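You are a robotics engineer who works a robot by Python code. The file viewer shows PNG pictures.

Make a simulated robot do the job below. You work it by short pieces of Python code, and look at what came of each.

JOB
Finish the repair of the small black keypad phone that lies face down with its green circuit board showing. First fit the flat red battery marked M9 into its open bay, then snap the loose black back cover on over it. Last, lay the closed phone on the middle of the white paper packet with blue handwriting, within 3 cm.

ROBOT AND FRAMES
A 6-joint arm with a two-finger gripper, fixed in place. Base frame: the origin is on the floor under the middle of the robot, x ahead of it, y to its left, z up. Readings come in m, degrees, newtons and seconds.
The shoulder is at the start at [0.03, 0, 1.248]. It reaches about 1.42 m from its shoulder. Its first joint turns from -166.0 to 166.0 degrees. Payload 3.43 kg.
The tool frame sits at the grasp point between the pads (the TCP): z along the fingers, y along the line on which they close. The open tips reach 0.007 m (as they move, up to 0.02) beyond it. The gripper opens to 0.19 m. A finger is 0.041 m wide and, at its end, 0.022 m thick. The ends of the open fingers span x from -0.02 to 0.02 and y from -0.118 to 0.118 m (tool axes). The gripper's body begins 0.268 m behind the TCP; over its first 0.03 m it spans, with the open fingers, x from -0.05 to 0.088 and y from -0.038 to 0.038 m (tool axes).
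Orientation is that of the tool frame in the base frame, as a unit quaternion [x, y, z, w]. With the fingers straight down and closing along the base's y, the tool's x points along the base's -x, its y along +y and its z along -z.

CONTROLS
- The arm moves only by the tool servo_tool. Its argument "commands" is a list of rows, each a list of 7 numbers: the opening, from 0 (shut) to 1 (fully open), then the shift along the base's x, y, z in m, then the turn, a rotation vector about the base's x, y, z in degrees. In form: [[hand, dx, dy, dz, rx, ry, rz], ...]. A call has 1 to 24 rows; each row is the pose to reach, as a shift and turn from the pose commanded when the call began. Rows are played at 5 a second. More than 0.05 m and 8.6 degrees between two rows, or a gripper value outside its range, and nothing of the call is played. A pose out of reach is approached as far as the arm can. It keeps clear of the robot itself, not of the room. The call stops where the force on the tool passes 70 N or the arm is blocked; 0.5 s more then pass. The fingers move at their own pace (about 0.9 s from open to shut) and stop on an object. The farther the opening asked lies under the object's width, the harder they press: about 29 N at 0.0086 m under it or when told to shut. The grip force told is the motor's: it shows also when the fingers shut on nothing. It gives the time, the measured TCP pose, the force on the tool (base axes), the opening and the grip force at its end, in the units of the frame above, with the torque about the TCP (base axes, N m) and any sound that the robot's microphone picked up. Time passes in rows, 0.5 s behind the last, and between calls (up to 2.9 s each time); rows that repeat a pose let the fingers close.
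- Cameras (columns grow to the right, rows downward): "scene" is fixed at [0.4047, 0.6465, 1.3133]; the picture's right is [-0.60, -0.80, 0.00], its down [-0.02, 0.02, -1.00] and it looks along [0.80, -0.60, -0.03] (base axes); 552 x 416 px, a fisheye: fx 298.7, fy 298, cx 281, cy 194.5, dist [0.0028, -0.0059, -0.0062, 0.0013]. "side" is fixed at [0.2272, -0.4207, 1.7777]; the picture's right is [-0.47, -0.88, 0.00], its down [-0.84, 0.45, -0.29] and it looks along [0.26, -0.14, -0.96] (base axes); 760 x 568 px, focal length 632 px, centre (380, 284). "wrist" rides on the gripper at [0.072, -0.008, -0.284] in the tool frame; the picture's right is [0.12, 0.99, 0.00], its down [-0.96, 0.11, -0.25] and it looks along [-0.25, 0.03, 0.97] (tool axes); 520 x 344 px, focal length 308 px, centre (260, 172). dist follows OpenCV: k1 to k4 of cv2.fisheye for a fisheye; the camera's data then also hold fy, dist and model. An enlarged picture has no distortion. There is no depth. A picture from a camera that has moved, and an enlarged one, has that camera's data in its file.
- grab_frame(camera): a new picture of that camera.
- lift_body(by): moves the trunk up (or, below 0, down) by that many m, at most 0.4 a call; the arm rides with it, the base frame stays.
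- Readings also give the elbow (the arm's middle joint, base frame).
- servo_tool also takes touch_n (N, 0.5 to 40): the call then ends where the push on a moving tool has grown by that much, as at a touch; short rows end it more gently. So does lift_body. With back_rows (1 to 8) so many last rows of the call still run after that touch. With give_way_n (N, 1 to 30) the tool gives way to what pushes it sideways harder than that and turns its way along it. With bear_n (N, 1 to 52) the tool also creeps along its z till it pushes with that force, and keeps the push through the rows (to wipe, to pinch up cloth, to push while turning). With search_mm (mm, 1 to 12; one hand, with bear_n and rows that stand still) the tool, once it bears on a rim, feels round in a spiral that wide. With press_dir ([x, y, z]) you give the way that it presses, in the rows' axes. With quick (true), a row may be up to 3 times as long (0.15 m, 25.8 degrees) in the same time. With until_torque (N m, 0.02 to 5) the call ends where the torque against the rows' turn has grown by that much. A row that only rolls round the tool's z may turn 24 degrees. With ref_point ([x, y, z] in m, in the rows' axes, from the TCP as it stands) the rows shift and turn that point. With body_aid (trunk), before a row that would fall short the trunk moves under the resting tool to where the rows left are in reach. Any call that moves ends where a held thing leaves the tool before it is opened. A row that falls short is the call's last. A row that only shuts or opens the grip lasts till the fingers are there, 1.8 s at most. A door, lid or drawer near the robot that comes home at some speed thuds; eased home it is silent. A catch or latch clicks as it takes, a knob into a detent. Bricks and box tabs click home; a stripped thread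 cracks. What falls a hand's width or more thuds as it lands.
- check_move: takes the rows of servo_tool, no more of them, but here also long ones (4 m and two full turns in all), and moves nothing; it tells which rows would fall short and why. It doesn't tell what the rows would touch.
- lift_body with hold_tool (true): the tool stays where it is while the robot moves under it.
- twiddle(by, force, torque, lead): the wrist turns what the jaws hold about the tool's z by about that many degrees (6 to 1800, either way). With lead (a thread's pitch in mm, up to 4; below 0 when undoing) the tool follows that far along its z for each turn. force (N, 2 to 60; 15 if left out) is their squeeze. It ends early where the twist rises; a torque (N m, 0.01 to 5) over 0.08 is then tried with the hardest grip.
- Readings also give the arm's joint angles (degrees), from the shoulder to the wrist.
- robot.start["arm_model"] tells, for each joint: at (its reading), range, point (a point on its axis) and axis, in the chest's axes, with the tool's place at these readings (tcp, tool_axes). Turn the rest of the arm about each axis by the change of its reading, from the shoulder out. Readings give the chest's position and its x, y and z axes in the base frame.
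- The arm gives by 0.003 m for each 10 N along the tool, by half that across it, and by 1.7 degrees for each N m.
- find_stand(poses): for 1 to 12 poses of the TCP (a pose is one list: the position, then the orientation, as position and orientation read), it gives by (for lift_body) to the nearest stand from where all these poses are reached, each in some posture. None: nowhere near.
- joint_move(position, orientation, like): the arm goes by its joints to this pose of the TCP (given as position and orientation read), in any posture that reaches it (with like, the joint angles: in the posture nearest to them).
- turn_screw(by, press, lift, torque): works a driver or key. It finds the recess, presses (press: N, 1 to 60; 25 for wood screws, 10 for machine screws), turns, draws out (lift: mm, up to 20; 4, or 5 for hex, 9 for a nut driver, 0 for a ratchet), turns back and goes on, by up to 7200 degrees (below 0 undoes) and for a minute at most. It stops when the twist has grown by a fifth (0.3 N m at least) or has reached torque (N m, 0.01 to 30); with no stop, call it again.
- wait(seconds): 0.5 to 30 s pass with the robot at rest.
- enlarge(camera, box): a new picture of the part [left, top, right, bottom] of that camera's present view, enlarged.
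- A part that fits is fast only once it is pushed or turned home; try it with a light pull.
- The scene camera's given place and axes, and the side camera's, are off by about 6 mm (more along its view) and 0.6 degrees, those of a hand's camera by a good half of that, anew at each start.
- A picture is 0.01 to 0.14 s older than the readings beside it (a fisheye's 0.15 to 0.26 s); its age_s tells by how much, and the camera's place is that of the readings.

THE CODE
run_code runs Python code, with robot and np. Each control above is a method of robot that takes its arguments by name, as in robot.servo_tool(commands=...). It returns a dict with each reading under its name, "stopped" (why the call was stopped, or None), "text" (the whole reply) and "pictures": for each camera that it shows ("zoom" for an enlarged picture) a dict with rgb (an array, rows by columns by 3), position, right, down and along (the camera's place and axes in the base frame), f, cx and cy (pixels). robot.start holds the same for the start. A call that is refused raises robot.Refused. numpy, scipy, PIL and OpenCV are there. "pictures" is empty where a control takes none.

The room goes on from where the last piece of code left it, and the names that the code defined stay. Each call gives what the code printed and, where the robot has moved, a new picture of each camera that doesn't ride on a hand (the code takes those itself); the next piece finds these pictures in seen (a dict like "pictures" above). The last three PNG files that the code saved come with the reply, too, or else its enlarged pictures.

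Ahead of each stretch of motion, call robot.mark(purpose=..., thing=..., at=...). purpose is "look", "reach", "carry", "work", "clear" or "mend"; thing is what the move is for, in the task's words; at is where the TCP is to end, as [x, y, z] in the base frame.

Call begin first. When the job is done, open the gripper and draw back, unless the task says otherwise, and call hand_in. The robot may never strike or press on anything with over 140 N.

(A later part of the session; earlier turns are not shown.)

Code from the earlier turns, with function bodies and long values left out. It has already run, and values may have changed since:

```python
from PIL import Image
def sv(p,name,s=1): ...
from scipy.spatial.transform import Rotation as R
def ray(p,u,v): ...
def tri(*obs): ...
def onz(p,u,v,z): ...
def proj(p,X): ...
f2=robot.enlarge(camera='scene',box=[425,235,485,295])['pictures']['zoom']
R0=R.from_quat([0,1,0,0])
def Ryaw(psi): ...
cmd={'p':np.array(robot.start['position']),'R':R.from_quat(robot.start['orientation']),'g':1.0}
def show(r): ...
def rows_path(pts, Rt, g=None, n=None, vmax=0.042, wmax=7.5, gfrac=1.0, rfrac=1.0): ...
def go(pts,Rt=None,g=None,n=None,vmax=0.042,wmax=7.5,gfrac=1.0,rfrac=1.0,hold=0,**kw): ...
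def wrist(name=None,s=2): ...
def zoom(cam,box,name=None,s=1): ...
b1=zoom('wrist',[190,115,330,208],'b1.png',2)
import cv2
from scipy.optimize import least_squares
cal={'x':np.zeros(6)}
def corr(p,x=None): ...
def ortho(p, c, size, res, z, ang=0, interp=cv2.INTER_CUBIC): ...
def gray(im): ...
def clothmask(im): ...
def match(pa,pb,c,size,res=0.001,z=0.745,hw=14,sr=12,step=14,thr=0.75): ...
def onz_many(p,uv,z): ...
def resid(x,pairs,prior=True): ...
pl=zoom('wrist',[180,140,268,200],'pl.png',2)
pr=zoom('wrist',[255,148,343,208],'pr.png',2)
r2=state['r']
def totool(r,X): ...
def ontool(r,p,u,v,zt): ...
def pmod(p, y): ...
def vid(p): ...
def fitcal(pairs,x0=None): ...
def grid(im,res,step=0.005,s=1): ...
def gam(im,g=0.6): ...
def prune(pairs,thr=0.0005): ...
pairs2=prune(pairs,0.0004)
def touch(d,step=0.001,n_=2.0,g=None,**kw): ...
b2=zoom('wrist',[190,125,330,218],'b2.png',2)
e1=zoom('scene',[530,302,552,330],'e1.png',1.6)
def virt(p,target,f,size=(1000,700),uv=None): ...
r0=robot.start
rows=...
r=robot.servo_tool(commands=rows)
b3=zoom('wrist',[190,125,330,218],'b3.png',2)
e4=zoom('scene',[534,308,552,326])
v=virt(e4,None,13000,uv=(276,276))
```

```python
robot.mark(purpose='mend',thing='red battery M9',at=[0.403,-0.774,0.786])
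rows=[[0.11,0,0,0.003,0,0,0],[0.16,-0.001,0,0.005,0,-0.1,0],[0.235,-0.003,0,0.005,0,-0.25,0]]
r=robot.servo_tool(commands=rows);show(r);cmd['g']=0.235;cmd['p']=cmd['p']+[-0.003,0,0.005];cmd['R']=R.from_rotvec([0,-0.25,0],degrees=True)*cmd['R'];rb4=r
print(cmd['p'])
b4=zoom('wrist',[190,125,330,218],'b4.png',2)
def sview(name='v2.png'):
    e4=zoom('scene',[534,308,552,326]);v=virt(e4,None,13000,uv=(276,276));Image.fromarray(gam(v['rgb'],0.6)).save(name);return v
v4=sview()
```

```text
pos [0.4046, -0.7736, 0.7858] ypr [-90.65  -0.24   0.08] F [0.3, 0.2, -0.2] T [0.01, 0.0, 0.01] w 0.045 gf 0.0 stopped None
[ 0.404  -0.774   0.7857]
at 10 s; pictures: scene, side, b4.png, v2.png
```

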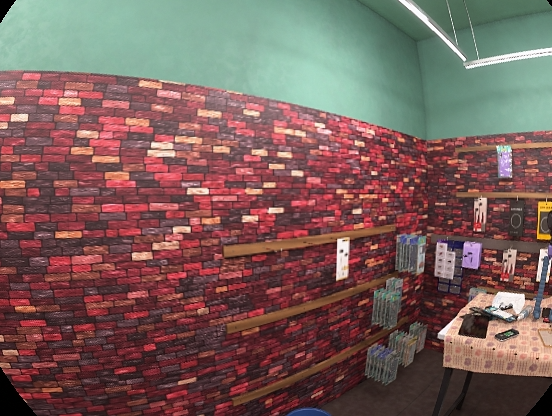

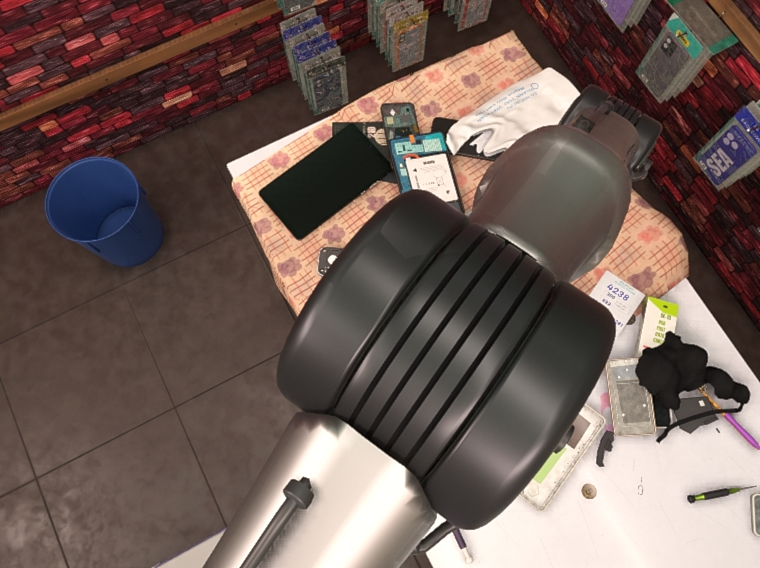

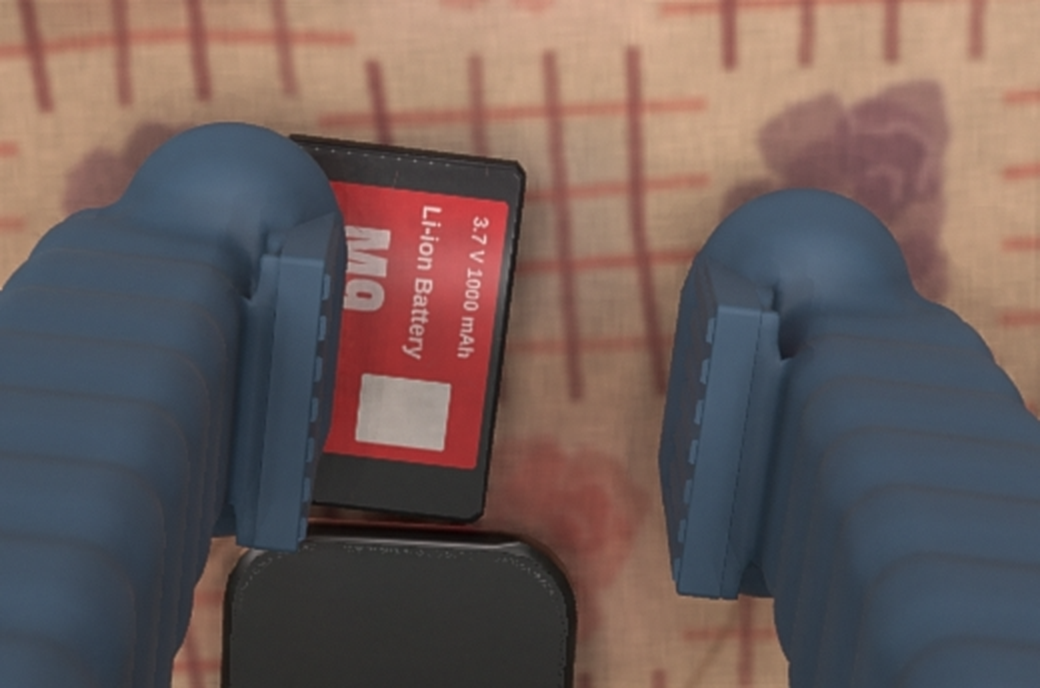

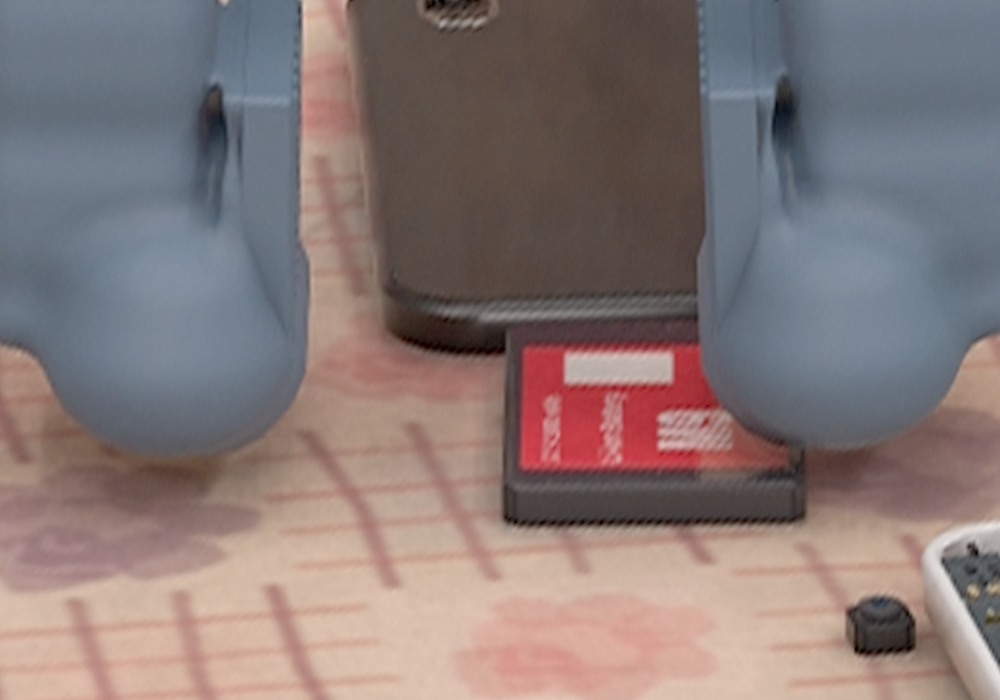

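```python
def siftH(pa,pb,maskf=clothmask):
    sift=cv2.SIFT_create(contrastThreshold=0.01)
    ks=[]
    for p in (pa,pb):
        m=cv2.erode(cv2.medianBlur((maskf(p['rgb'])*255).astype('u1'),9),np.ones((9,9),'u1'))
        ks.append(sift.detectAndCompute(cv2.cvtColor(p['rgb'],cv2.COLOR_RGB2GRAY),m))
    mm=cv2.BFMatcher().knnMatch(ks[0][1],ks[1][1],k=2);g=[a for a,b in mm if a.distance<0.75*b.distance]
    A=np.array([ks[0][0][a.queryIdx].pt for a in g])+.5;B=np.array([ks[1][0][a.trainIdx].pt for a in g])+.5
    return A,B
for nm,pa,pb in (('b2-b4',b2,b4),('b2-b3',b2,b3),('b1-b4',b1,b4),('b1-b2',b1,b2)):
    A,B=siftH(pa,pb)
    XA=onz_many(corr(pa),A,0.7512)[:,:2];XB=onz_many(corr(pb),B,0.7512)[:,:2]
    M,m=cv2.estimateAffinePartial2D(XA*1000,XB*1000,ransacReprojThreshold=0.3)
    sc=np.hypot(M[0,0],M[1,0]);m=m.ravel()>0
    print(nm,m.sum(),'cam z',pa['position'][2],pb['position'][2],'extra dz mm',(1-sc)*315,'shift',((XB-XA)[m].mean(0)*1000).round(2))
b5=zoom('wrist',[190,125,330,218])
v5=sview()
print(b4['position'],b5['position'],abs(b5['rgb'].astype(int)-b4['rgb']).mean(),abs(v5['rgb'].astype(int)-v4['rgb']).mean())
```

```text
b2-b4 68 cam z 1.0657 1.0698 extra dz mm 0.3142177616364267 shift [0.52 0.06]
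b2-b3 51 cam z 1.0657 1.0687 extra dz mm 0.9012055475528208 shift [0.99 0.41]
b1-b4 44 cam z 1.1009 1.0698 extra dz mm -0.2410026979846458 shift [-0.21  0.61]
b1-b2 56 cam z 1.1009 1.0657 extra dz mm -0.8464224113974073 shift [-0.72  0.52]
[ 0.3966 -0.7009  1.0698] [ 0.3966 -0.7009  1.0698] 3.803225626118068 0.7649195238095238
at 10 s; pictures: v2.png
```

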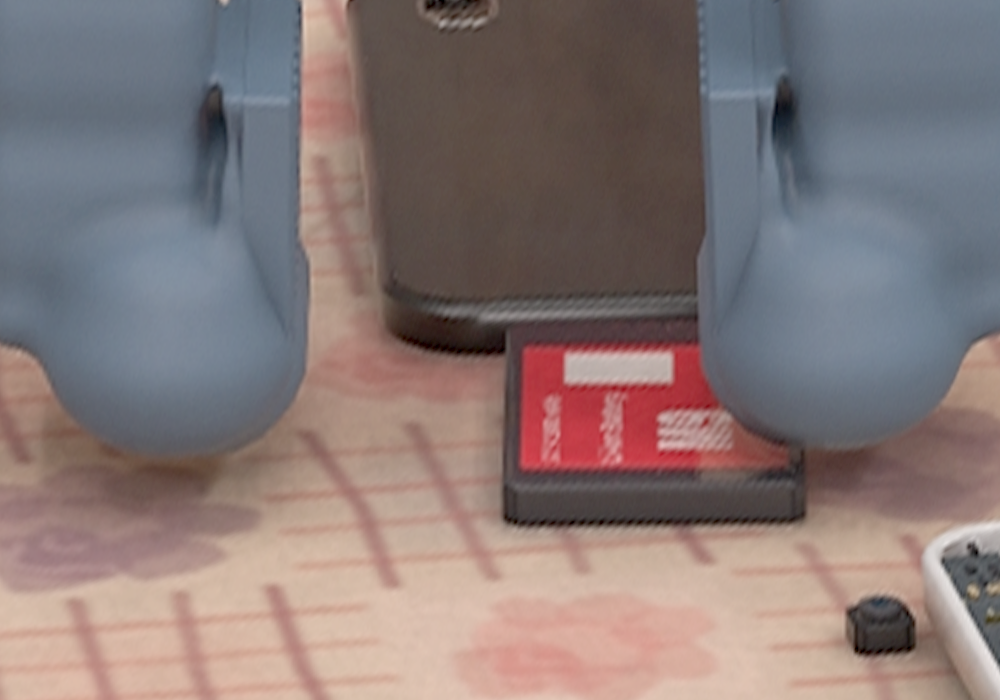

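```python
def addpair(pa,pb):
    A,B=siftH(pa,pb)
    if len(A)<10: print('few');return
    H,m=cv2.findHomography(A,B,cv2.RANSAC,0.8);m=m.ravel()>0;print(m.sum());pairs2.append((pa,pb,A[m],B[m]))
addpair(b1,b4);addpair(b1,b2)
def fitcal(pairs,ztab=0.761):
    ids=sorted({vid(p) for pr_ in pairs for p in pr_[:2]})
    def res(x):
        Y={k:x[8+6*i:14+6*i] for i,k in enumerate(ids)};out=[]
        for pa,pb,ua,ub in pairs:
            d=onz_many(corr(pmod(pa,Y[vid(pa)]),x[:6]),ua,x[6])-onz_many(corr(pmod(pb,Y[vid(pb)]),x[:6]),ub,x[6])
            out.append(d[:,:2].ravel()/0.0002/np.sqrt(max(1,len(ua)/20)))
        out.append(np.r_[x[:3]/np.radians(0.4),x[3:6]/np.array([0.004,0.004,0.008])])
        for y in Y.values(): out.append(np.r_[y[:3]/np.radians(0.1),y[3:]/0.0005])
        P=np.array([ontool(r2,corr(p,x[:6]),u/2,v/2,x[7]) for p,u,v in [(pl,540,222),(pl,499,673),(pr,470,224),(pr,402,668)]])
        m=P.mean(0)
        out.append([m[0]/0.001,m[1]/0.0005,(P[0,0]+P[1,0]-P[2,0]-P[3,0])/2/0.0002,(x[7]+0.018)/0.006,(x[6]-ztab)/0.001])
        return np.concatenate(out)
    s=least_squares(res,np.r_[cal['x'],0.76,-0.018,np.zeros(6*len(ids))],loss='soft_l1',x_scale=0.001)
    print('rot',np.degrees(s.x[:3]),'shift',s.x[3:6],'zt',s.x[6:8],'cost',s.cost,'pad',s.fun[-5:]);print(np.sqrt(np.diag(np.linalg.inv(s.jac.T@s.jac)))[:8])
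    print(s.x[8:].reshape(-1,6)*1000)
    return s
s=fitcal(pairs2);cal['x']=s.x[:6].copy();ZT=s.x[6]
im,_=ortho(corr(b4),(0.39,-0.774),(0.08,0.08),0.0001,ZT+0.0054);Image.fromarray(grid(gam(im),0.0001)).save('o.png')
```

```text
41
53
rot [-0.2895  0.3805  0.1708] shift [-0.0002 -0.0092 -0.0087] zt [ 0.761  -0.0175] cost 36.441714344939015 pad [ 0.1382  0.3324  1.6769  0.082  -0.0184]
[0.002  0.0018 0.0023 0.0007 0.0016 0.0014 0.001  0.0051]
[[-0.4995 -0.2114  0.8732  0.1053 -0.1324  0.0533]
 [-0.2093 -1.4765 -1.1375  0.3166 -0.1409 -0.5615]
 [ 0.6976 -0.3804 -0.9869 -0.1995  0.2731  0.1816]
 [-1.3622  0.4486  1.0252 -0.1024 -0.0367  0.3923]
 [ 0.4174  0.5165 -0.684  -0.0862  0.061  -0.1623]]
at 10 s; pictures: o.png
```

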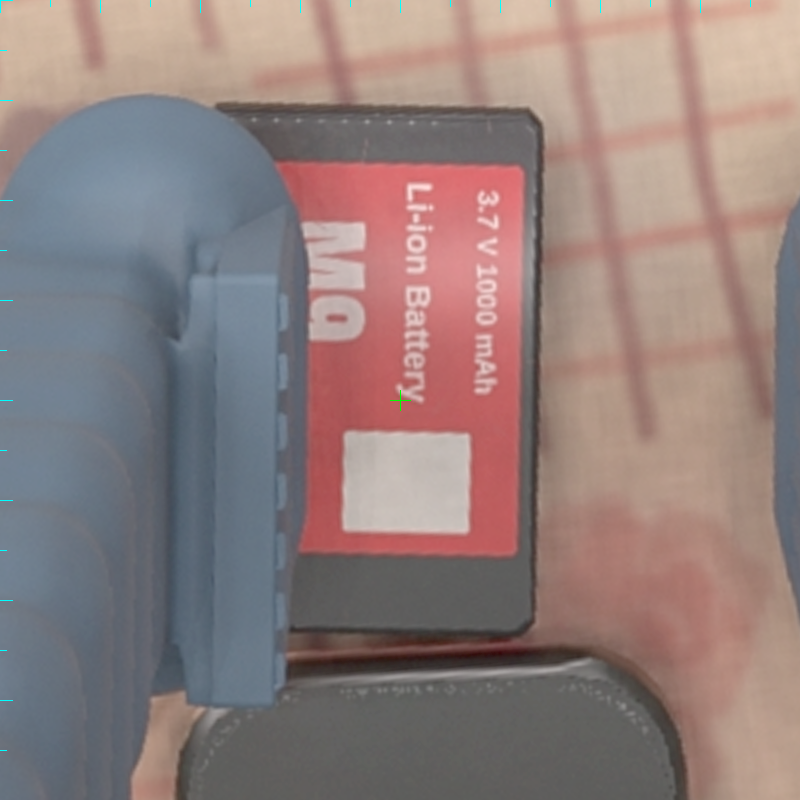

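```python
robot.mark(purpose='mend',thing='red battery M9',at=[0.387,-0.771,0.780])
r=go([[0.404,-0.7735,0.7925],[0.3866,-0.771,0.7925],[0.3866,-0.771,0.7835]],Ryaw(-90.4)*R0.inv()*Ryaw(0) if False else R.from_rotvec([0,0,-0.4],degrees=True)*cmd['R'],0.21,n=5)
r=touch([0,0,-0.007],step=0.0007,n_=2.5)
print(r['text'])
b6=zoom('wrist',[190,125,330,218],'b6.png',2);rb6=r
v6=sview()
```

```text
pos [0.3864, -0.7705, 0.7842] ypr [-90.65  -0.32   0.  ] F [0.5, -0.1, 0.0] T [0.0, 0.01, 0.01] w 0.0412 gf 0.1 stopped None
pos [0.3871, -0.7712, 0.7803] ypr [-90.65  -0.24   0.08] F [-2.1, 0.9, 2.2] T [0.04, 0.0, 0.04] w 0.0406 gf 0.1 stopped stopped in row 9: the force on the tool changed by as much as was asked; the commanded pose now lies on the row's line, as far along as the tool got
time: 13.6
position: [0.3871, -0.7712, 0.7803]
orientation: [0.711, 0.703, -0.001, 0.002]
force: [-2.1, 0.9, 2.2]
ft_torque: [0.04, 0.0, 0.04]
grip_width: 0.0406
grip_force: 0.1
joint angles: [65.1, 61.4, 0.0, 75.6, -0.1, 42.8, 25.7]
elbow: [0.249, -0.4777, 1.4819]
joints allow a turn about the tool's z of: [140.0, -190.0]
trunk travel left (down, up): [-0.225, 0.215]
chest position: [-0.0001, -0.0009, 1.2463]
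chest axes: [[1.0, 0.0001, -0.0004], [-0.0001, 1.0, 0.0], [0.0004, 0.0, 1.0]]
stopped in row 9: the force on the tool changed by as much as was asked; the commanded pose now lies on the row's line, as far along as the tool got
at 14 s; pictures: scene, side, b6.png, v2.png
```

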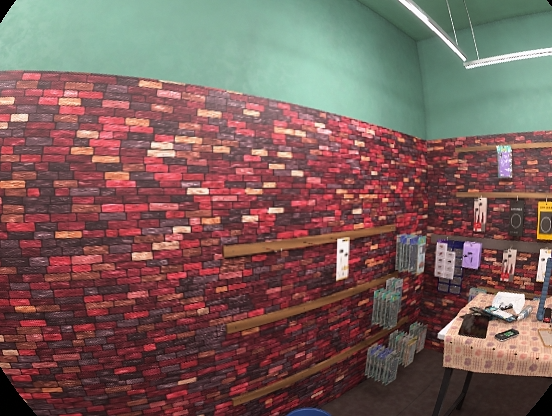

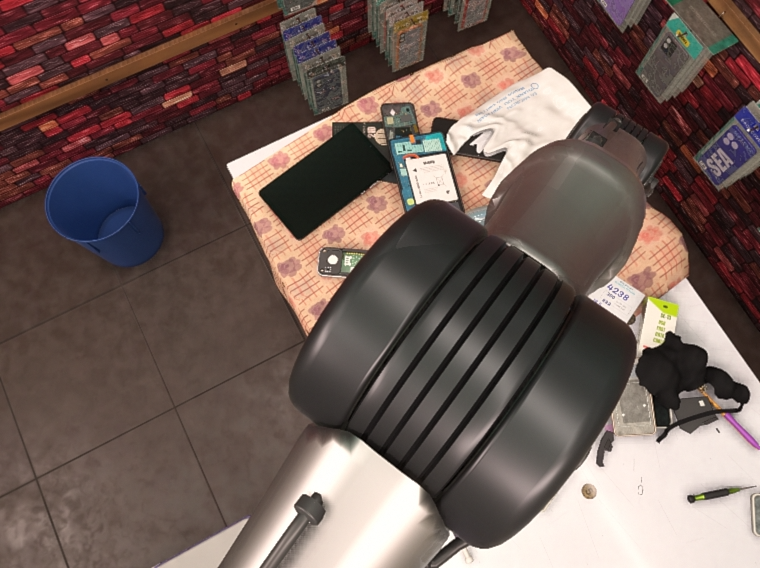

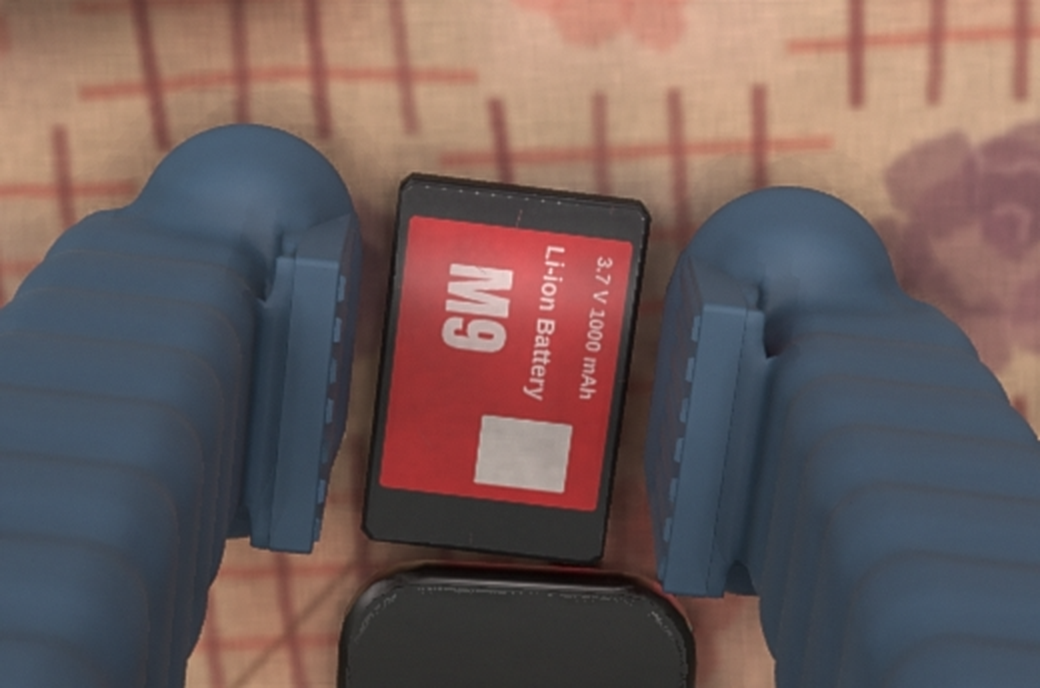

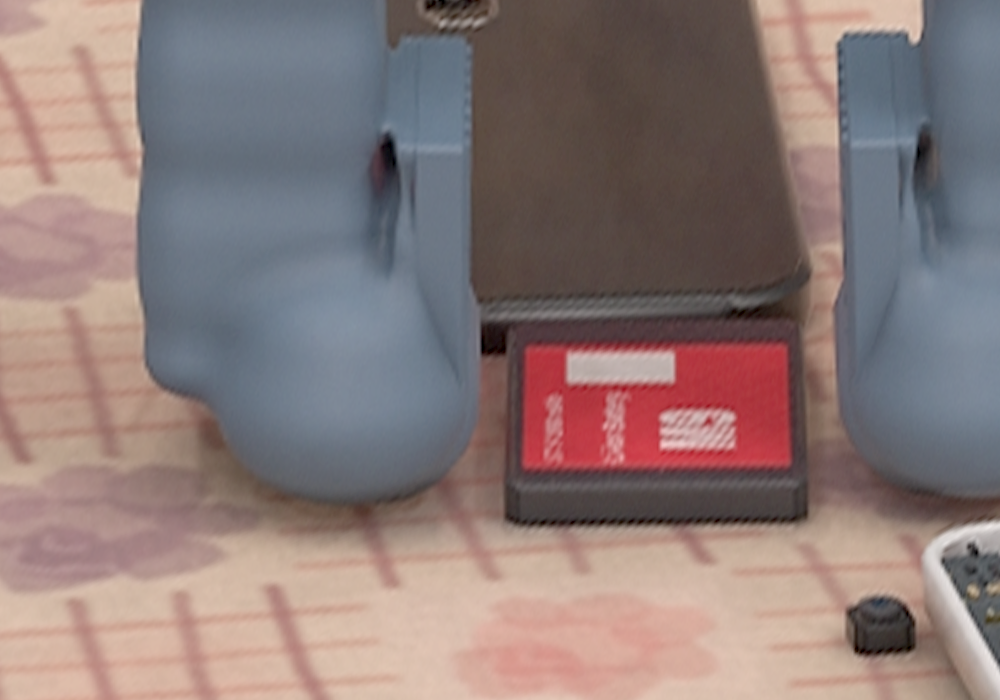

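```python
rows=[[0.182,0,0,-0.0005,0,0,0],[0.153,0,0,-0.0005,0,0,0],[0.153,0,0,-0.0005,0,0,0]]
r=robot.servo_tool(commands=rows);show(r);cmd['g']=0.153;cmd['p']=np.array([0.3868,-0.771,0.7795]);rb7=r
b7=zoom('wrist',[190,125,330,218],'b7.png',2)
v7=sview()
```

```text
pos [0.3881, -0.77, 0.7815] ypr [-91.13  -0.09  -0.4 ] F [0.4, -0.1, 4.3] T [0.02, 0.07, 0.01] w 0.0292 gf 2.2 stopped None
at 15 s; pictures: scene, side, b7.png, v2.png
```

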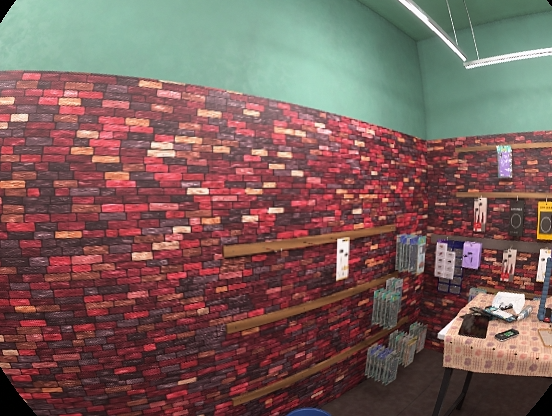

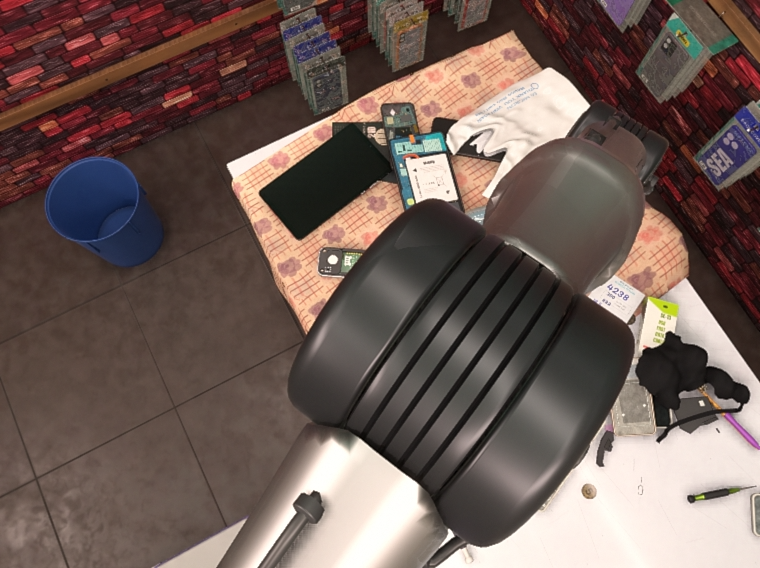

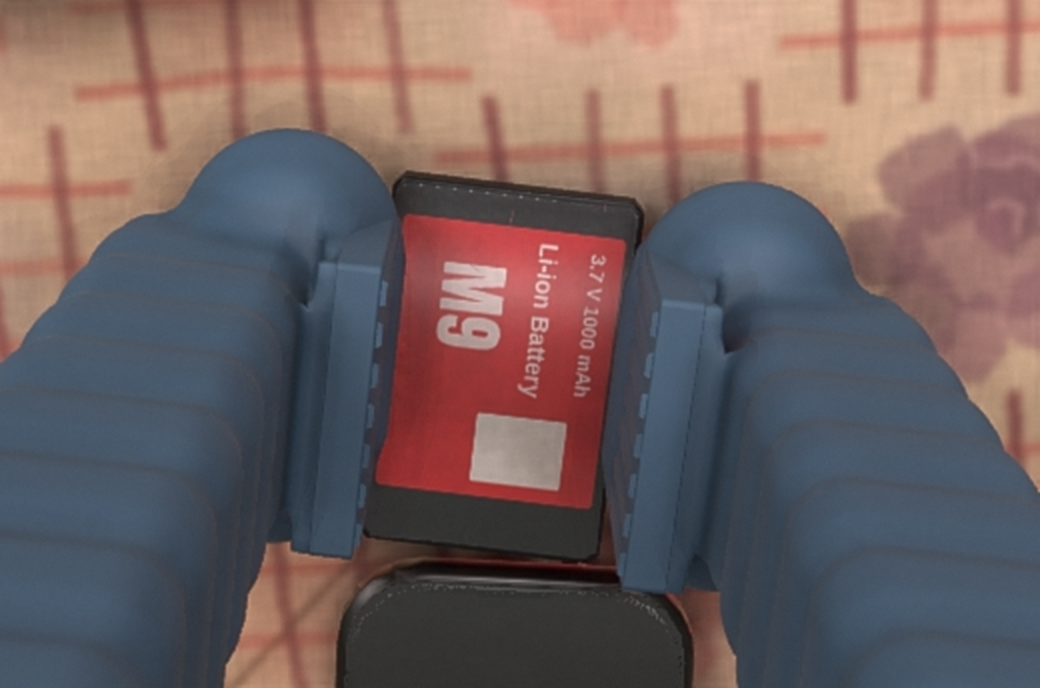

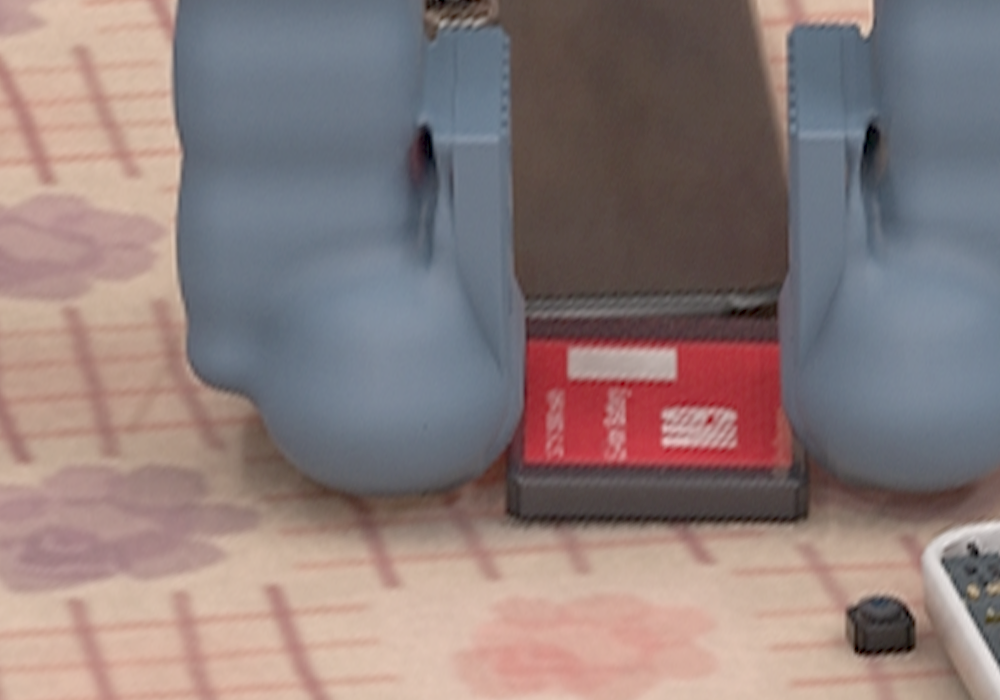

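```python
rows=[[0.172,0,0,-0.0005,0,0,0],[0.172,0,0,-0.001,0,0,0]]
r=robot.servo_tool(commands=rows);show(r);cmd['g']=0.172;cmd['p']=cmd['p']+[0,0,-0.001]
v8=sview('v1.png')
rows=[[0.150,0,0,0,0,0,0],[0.150,0,0,0,0,0,0]]
r=robot.servo_tool(commands=rows);show(r);cmd['g']=0.150;rb9=r
b9=zoom('wrist',[190,125,330,218],'b9.png',2)
v9=sview()
```

```text
pos [0.3869, -0.7716, 0.781] ypr [-91.05  -0.16  -0.32] F [-0.5, 1.0, 7.1] T [0.06, 0.14, -0.04] w 0.0324 gf 0.2 stopped None
pos [0.3869, -0.7716, 0.781] ypr [-91.05  -0.08   0.08] F [-2.0, 0.6, 8.1] T [0.01, 0.11, 0.0] w 0.029 gf 1.5 stopped None
at 17 s; pictures: scene, side, v1.png, b9.png, v2.png
```

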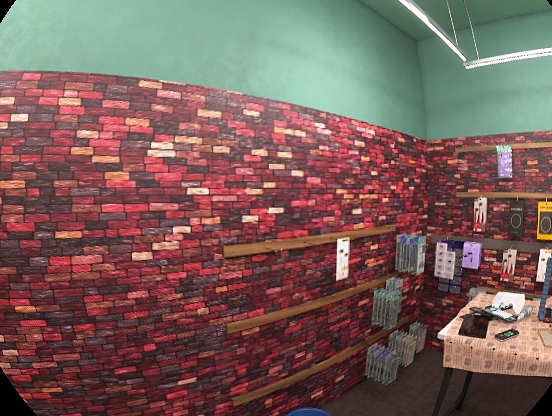

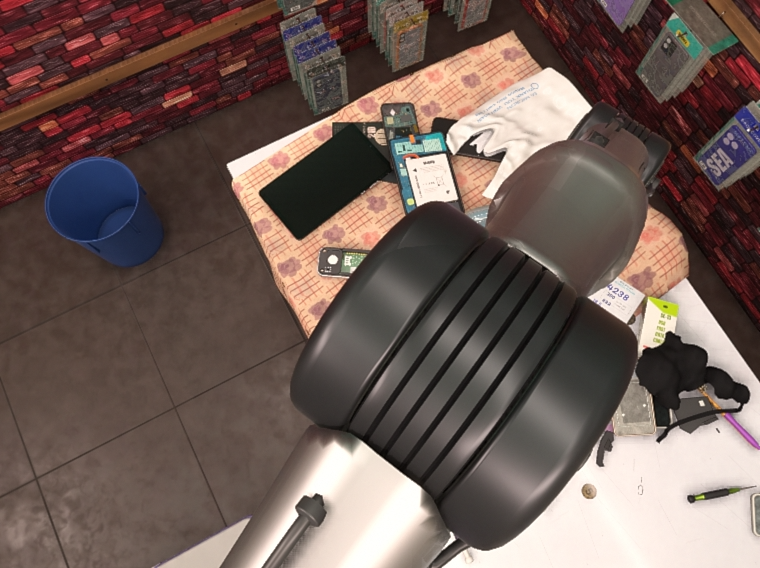

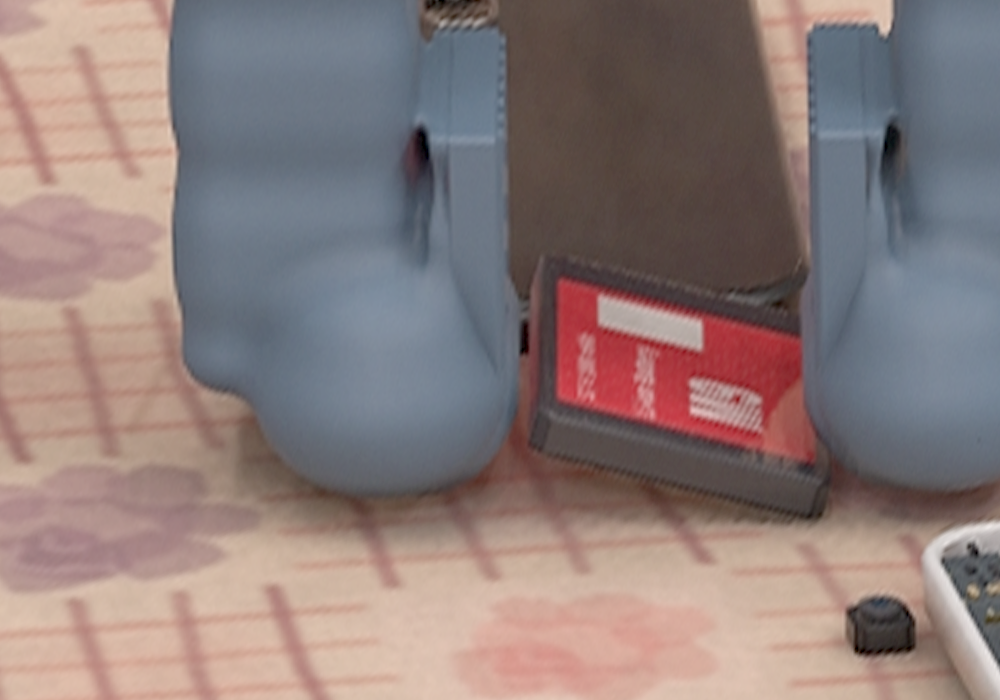

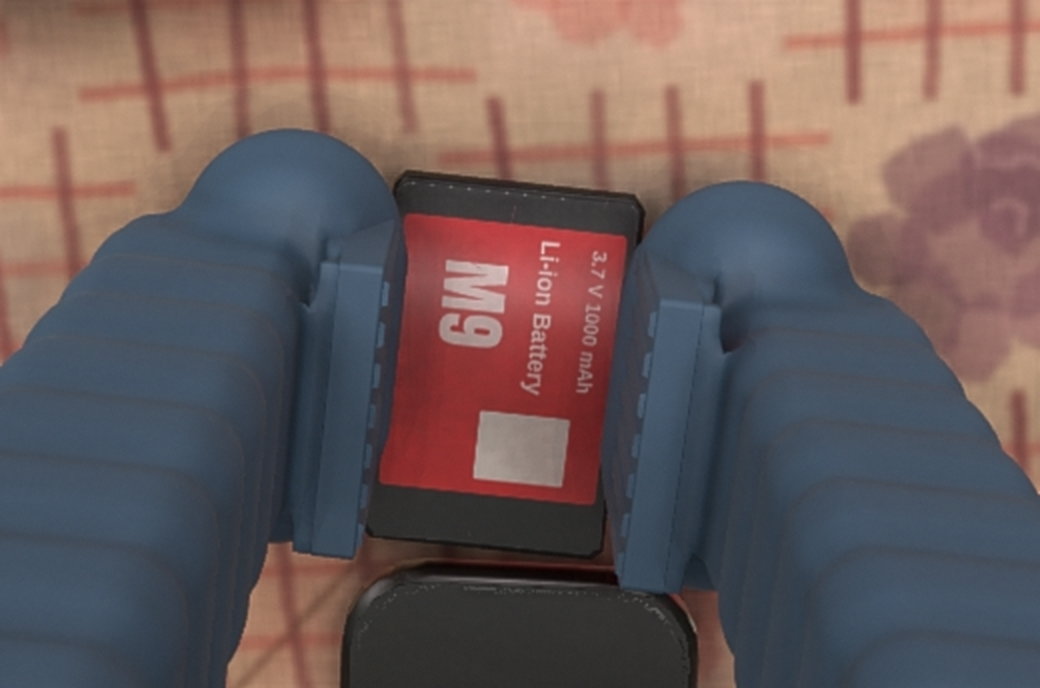

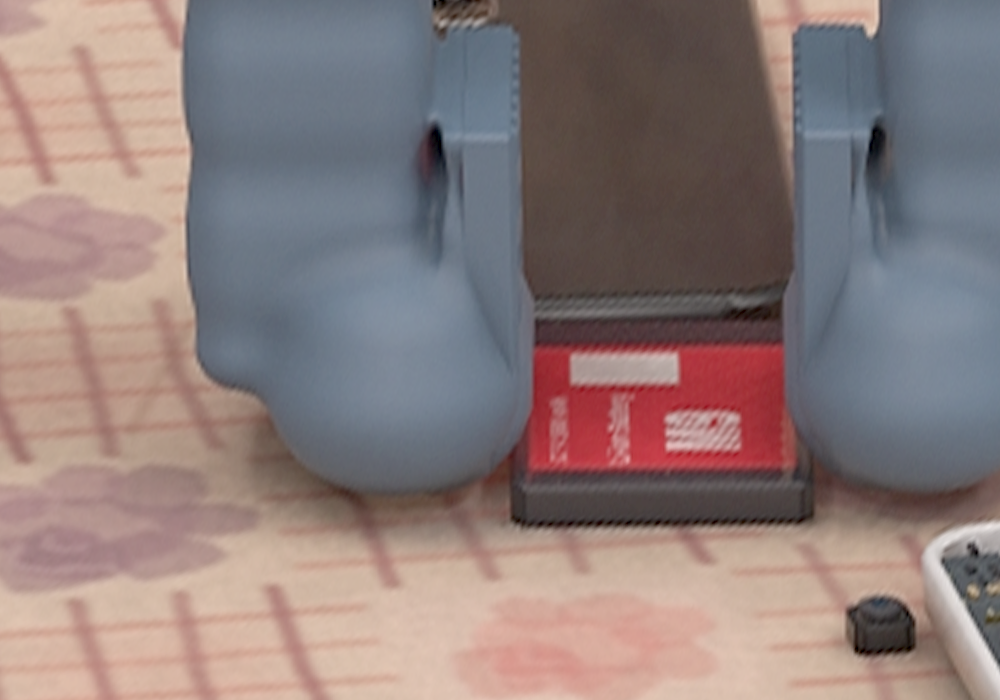

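```python
r=robot.wait(seconds=2.0);show(r)
v10=sview()
def dshift(va,vb,box):
    l,t,rr,b=box;A=va['rgb'][t:b,l:rr].mean(2).astype('f4');B=vb['rgb'][t-30:b+30,l-60:rr+60].mean(2).astype('f4')
    m=cv2.matchTemplate(B,A,cv2.TM_CCOEFF_NORMED);j,i=np.unravel_index(m.argmax(),m.shape);return (i-60,j-30,round(float(m.max()),2))
for v in (v6,v7,v8,v10): print(dshift(v9,v,(400,90,500,260)),dshift(v9,v,(815,90,915,260)),dshift(v9,v,(560,345,760,460)))
```

```text
pos [0.3871, -0.7717, 0.781] ypr [-91.05  -0.08   0.08] F [-1.1, 1.4, 7.9] T [-0.01, 0.12, -0.03] w 0.029 gf 1.5 stopped None
(np.int64(-47), np.int64(11), 0.99) (np.int64(47), np.int64(8), 0.98) (np.int64(-6), np.int64(-1), 0.97)
(np.int64(-10), np.int64(2), 1.0) (np.int64(-5), np.int64(0), 0.99) (np.int64(-3), np.int64(-4), 0.97)
(np.int64(-14), np.int64(3), 0.99) (np.int64(15), np.int64(-1), 0.99) (np.int64(26), np.int64(-30), 0.5)
(np.int64(-2), np.int64(1), 0.99) (np.int64(-1), np.int64(1), 0.99) (np.int64(0), np.int64(0), 0.98)
at 19 s; pictures: scene, side, v2.png
```

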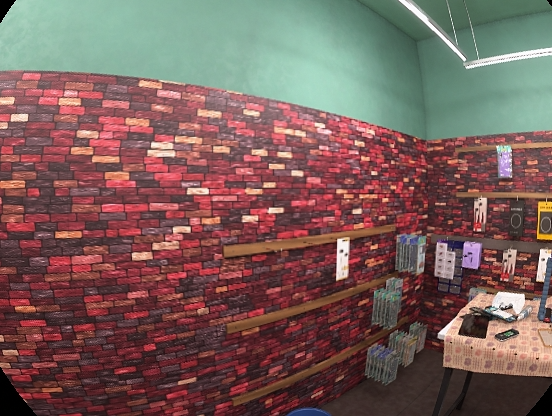

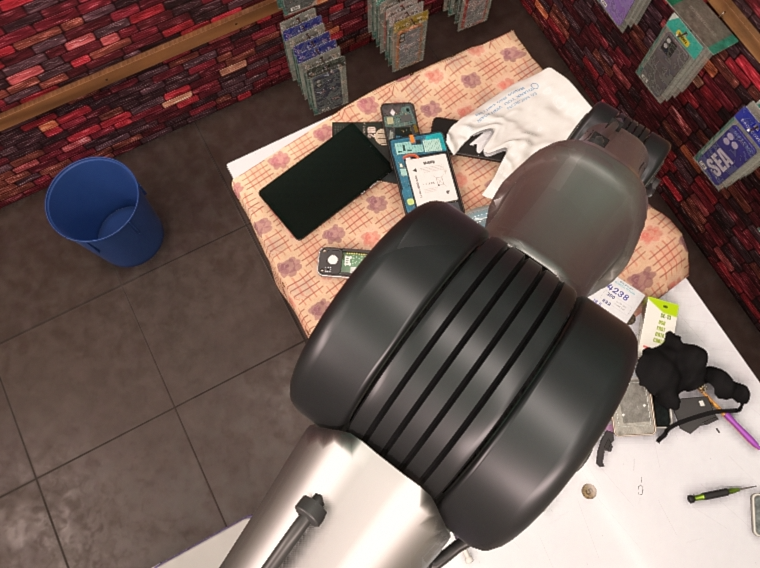

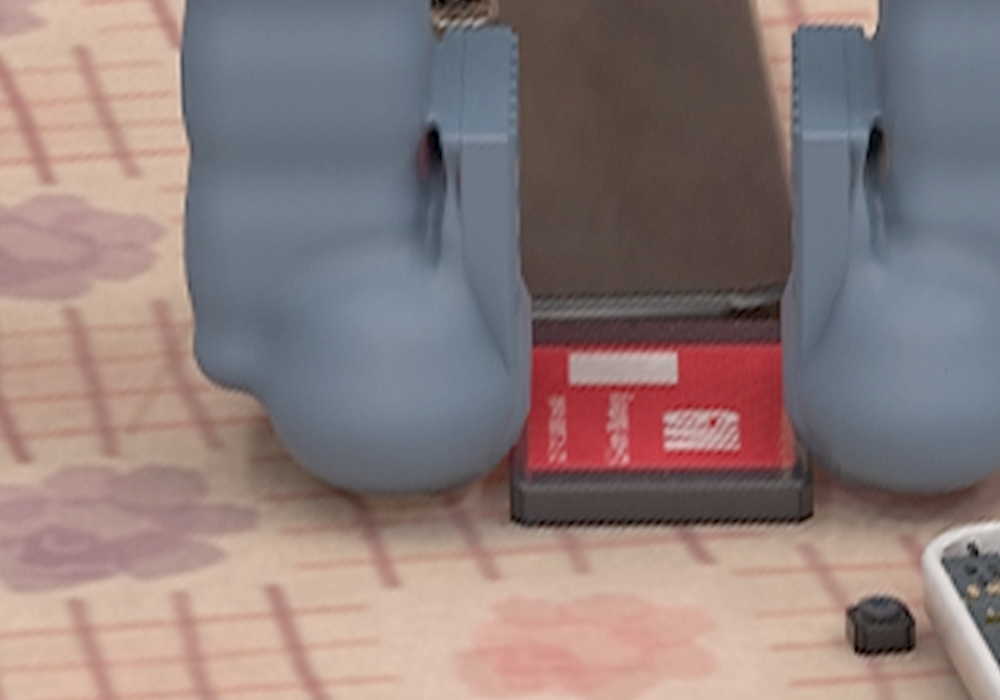

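```python
robot.mark(purpose='carry',thing='red battery M9',at=[0.541,-0.548,0.79])
g=0.133
rows=[[g,0,0,0,0,0,0],[g,0,0,0.001,0,0,0],[g,0,0,0.003,0,0,0],[g,0,0.001,0.006,0,0,0],[g,0,0.002,0.010,0,0,0],[g,0,0.003,0.013,0,0,0]]
r=robot.servo_tool(commands=rows);show(r);cmd['g']=g;cmd['p']=cmd['p']+[0,0.003,0.013];rb11=r;print(cmd['p'])
b11=zoom('wrist',[190,125,330,218],'b11.png',2)
v11=sview()
```

```text
pos [0.387, -0.7678, 0.7867] ypr [-91.05  -0.08   0.08] F [-0.6, -0.5, -0.3] T [-0.05, 0.01, -0.01] w 0.0249 gf 0.0 stopped stopped in row 6: the held thing left the tool; the commanded pose is now the measured one
[ 0.3868 -0.768   0.7915]
at 20 s; pictures: scene, side, b11.png, v2.png
```

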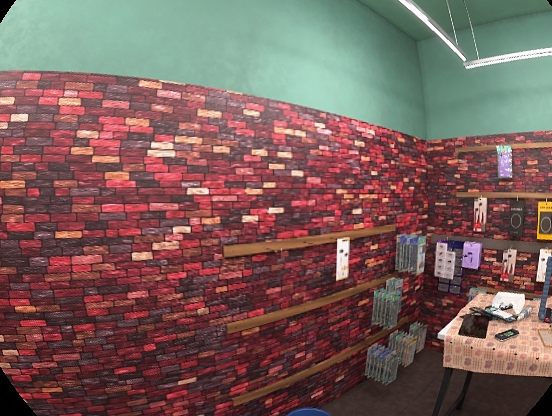

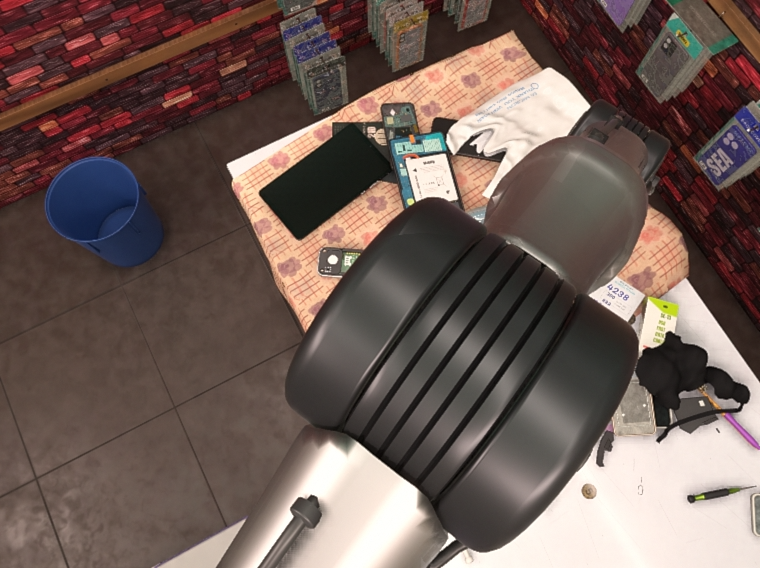

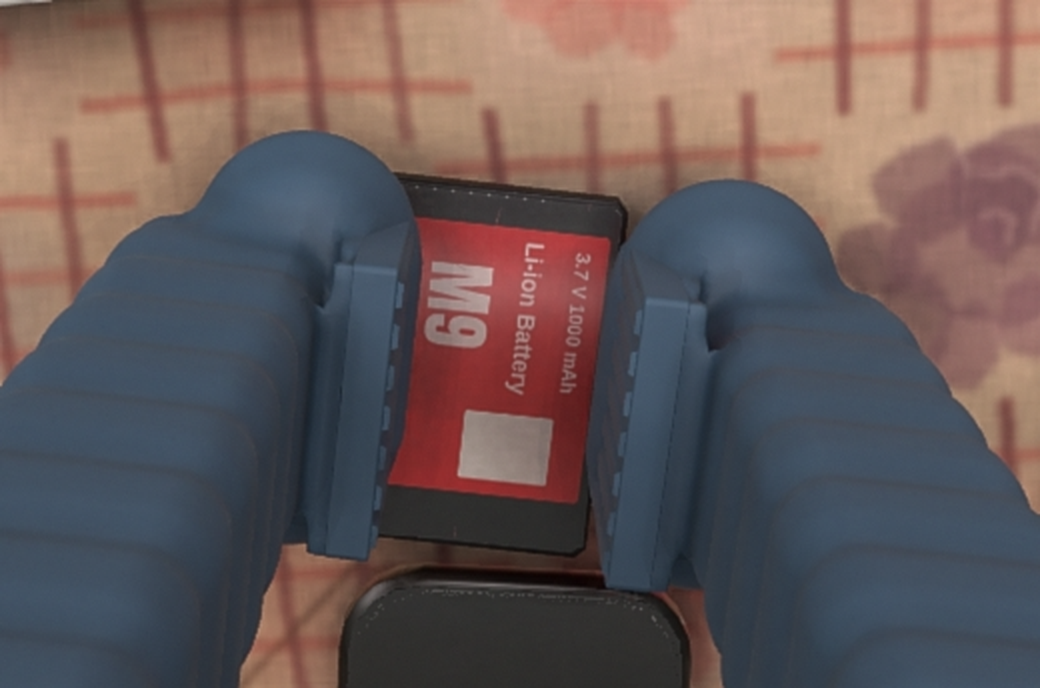

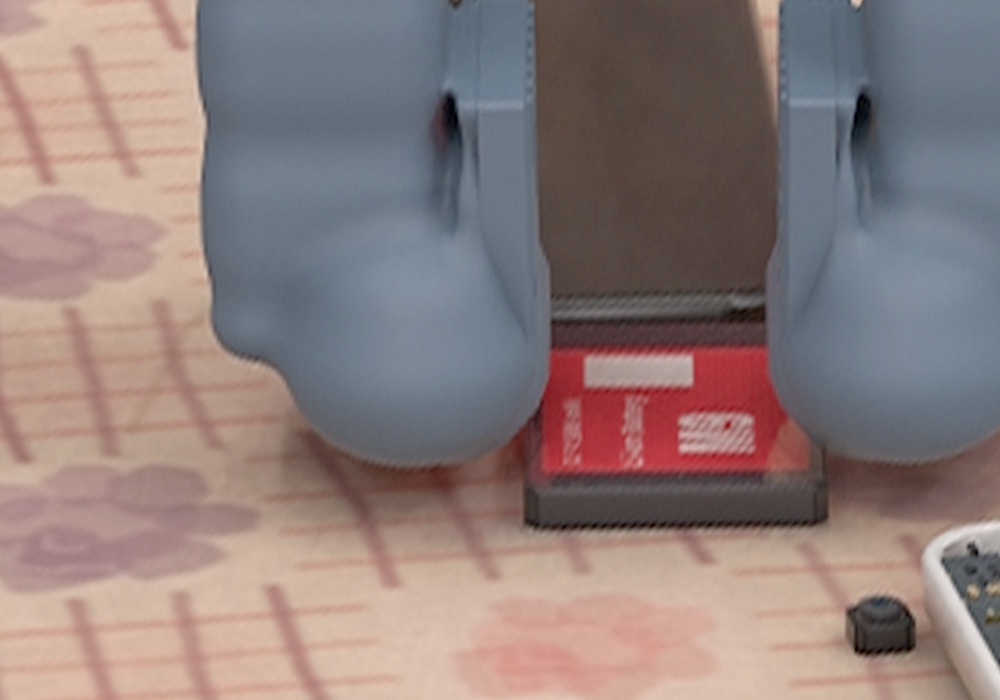

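```python
robot.mark(purpose='mend',thing='red battery M9',at=[0.385,-0.770,0.779])
cmd['p']=np.array(rb11['position']);cmd['R']=R.from_quat(rb11['orientation'])
rows=[[0.187,-0.001,-0.001,0,0,0,0],[0.187,-0.0021,-0.002,-0.002,0,0,0]]
r=robot.servo_tool(commands=rows);show(r);cmd['g']=0.187;cmd['p']=cmd['p']+[-0.0021,-0.002,-0.002]
r=touch([0,0,-0.008],step=0.0007,n_=2.5)
v12=sview('v1.png')
def rep(v,ref=None):
    ref=v6 if ref is None else ref
    print('L',dshift(ref,v,(365,100,465,270)),'R',dshift(ref,v,(845,100,935,270)),'batt',dshift(ref,v,(560,345,760,460)))
def dshift(va,vb,box):
    l,t,rr,b=box;A=va['rgb'][t:b,l:rr].mean(2).astype('f4');P=100
    B=np.pad(vb['rgb'].mean(2).astype('f4'),P,mode='edge')[t:b+2*P,l:rr+2*P]
    m=cv2.matchTemplate(B,A,cv2.TM_CCOEFF_NORMED);j,i=np.unravel_index(m.argmax(),m.shape);return (int(i-P),int(j-P),round(float(m.max()),2))
rep(v12)
```

```text
pos [0.3842, -0.7706, 0.7847] ypr [-91.05  -0.08   0.08] F [0.4, -0.3, 0.9] T [-0.01, -0.01, -0.03] w 0.0361 gf 0.0 stopped None
pos [0.3851, -0.7703, 0.7818] ypr [-91.05  -0.08  -0.08] F [-1.8, 0.4, 2.0] T [0.0, 0.05, 0.03] w 0.0361 gf 0.1 stopped stopped in row 8: the force on the tool changed by as much as was asked; the commanded pose now lies on the row's line, as far along as the tool got
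L (41, -2, 0.99) R (1, 0, 0.99) batt (20, 4, 0.97)
at 23 s; pictures: scene, side, v1.png
```

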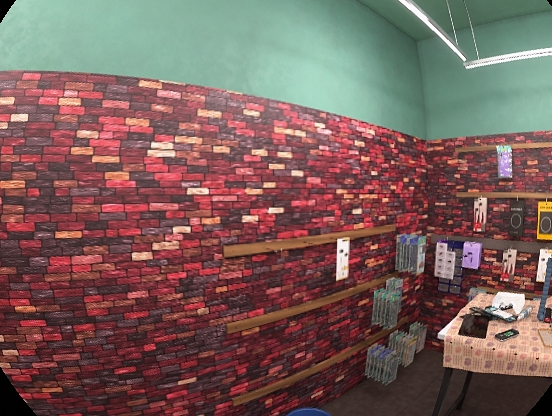

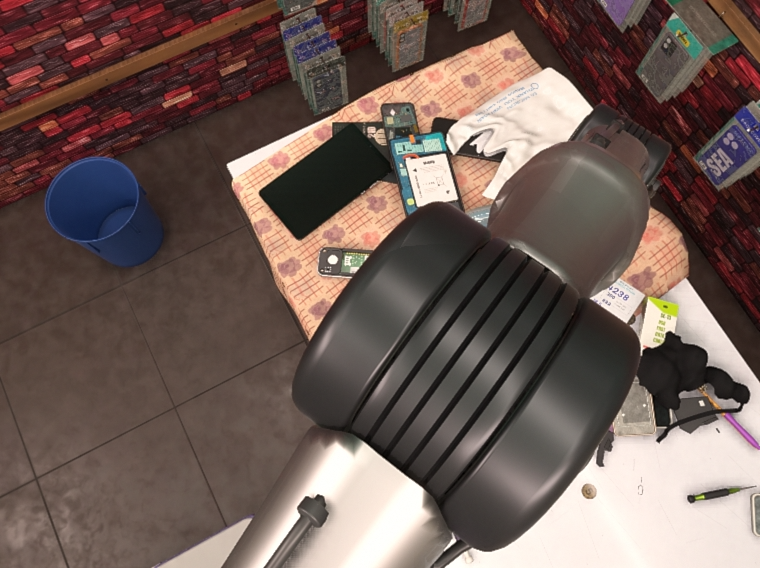

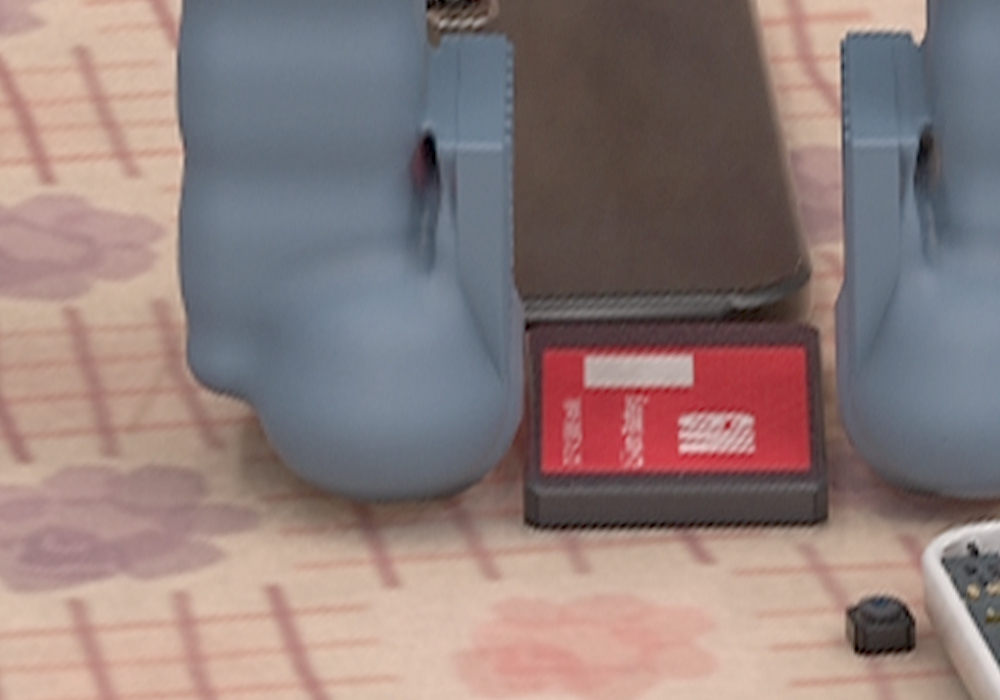

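```python
cmd['p']=np.array([0.3848,-0.7703,0.7800])
rows=[[0.169,0,0,-0.0007,0,0,0],[0.169,0,0,-0.001,0,0,0]]
r=robot.servo_tool(commands=rows);show(r);cmd['g']=0.169;cmd['p']=cmd['p']+[0,0,-0.001]
v13=sview('v1.png');rep(v13)
```

```text
pos [0.3856, -0.7704, 0.782] ypr [-91.05  -0.16  -0.16] F [-0.4, -1.4, 4.2] T [0.02, 0.04, 0.0] w 0.0319 gf 0.0 stopped None
L (52, -5, 0.99) R (-19, -3, 0.98) batt (28, 3, 0.96)
at 24 s; pictures: scene, side, v1.png
```

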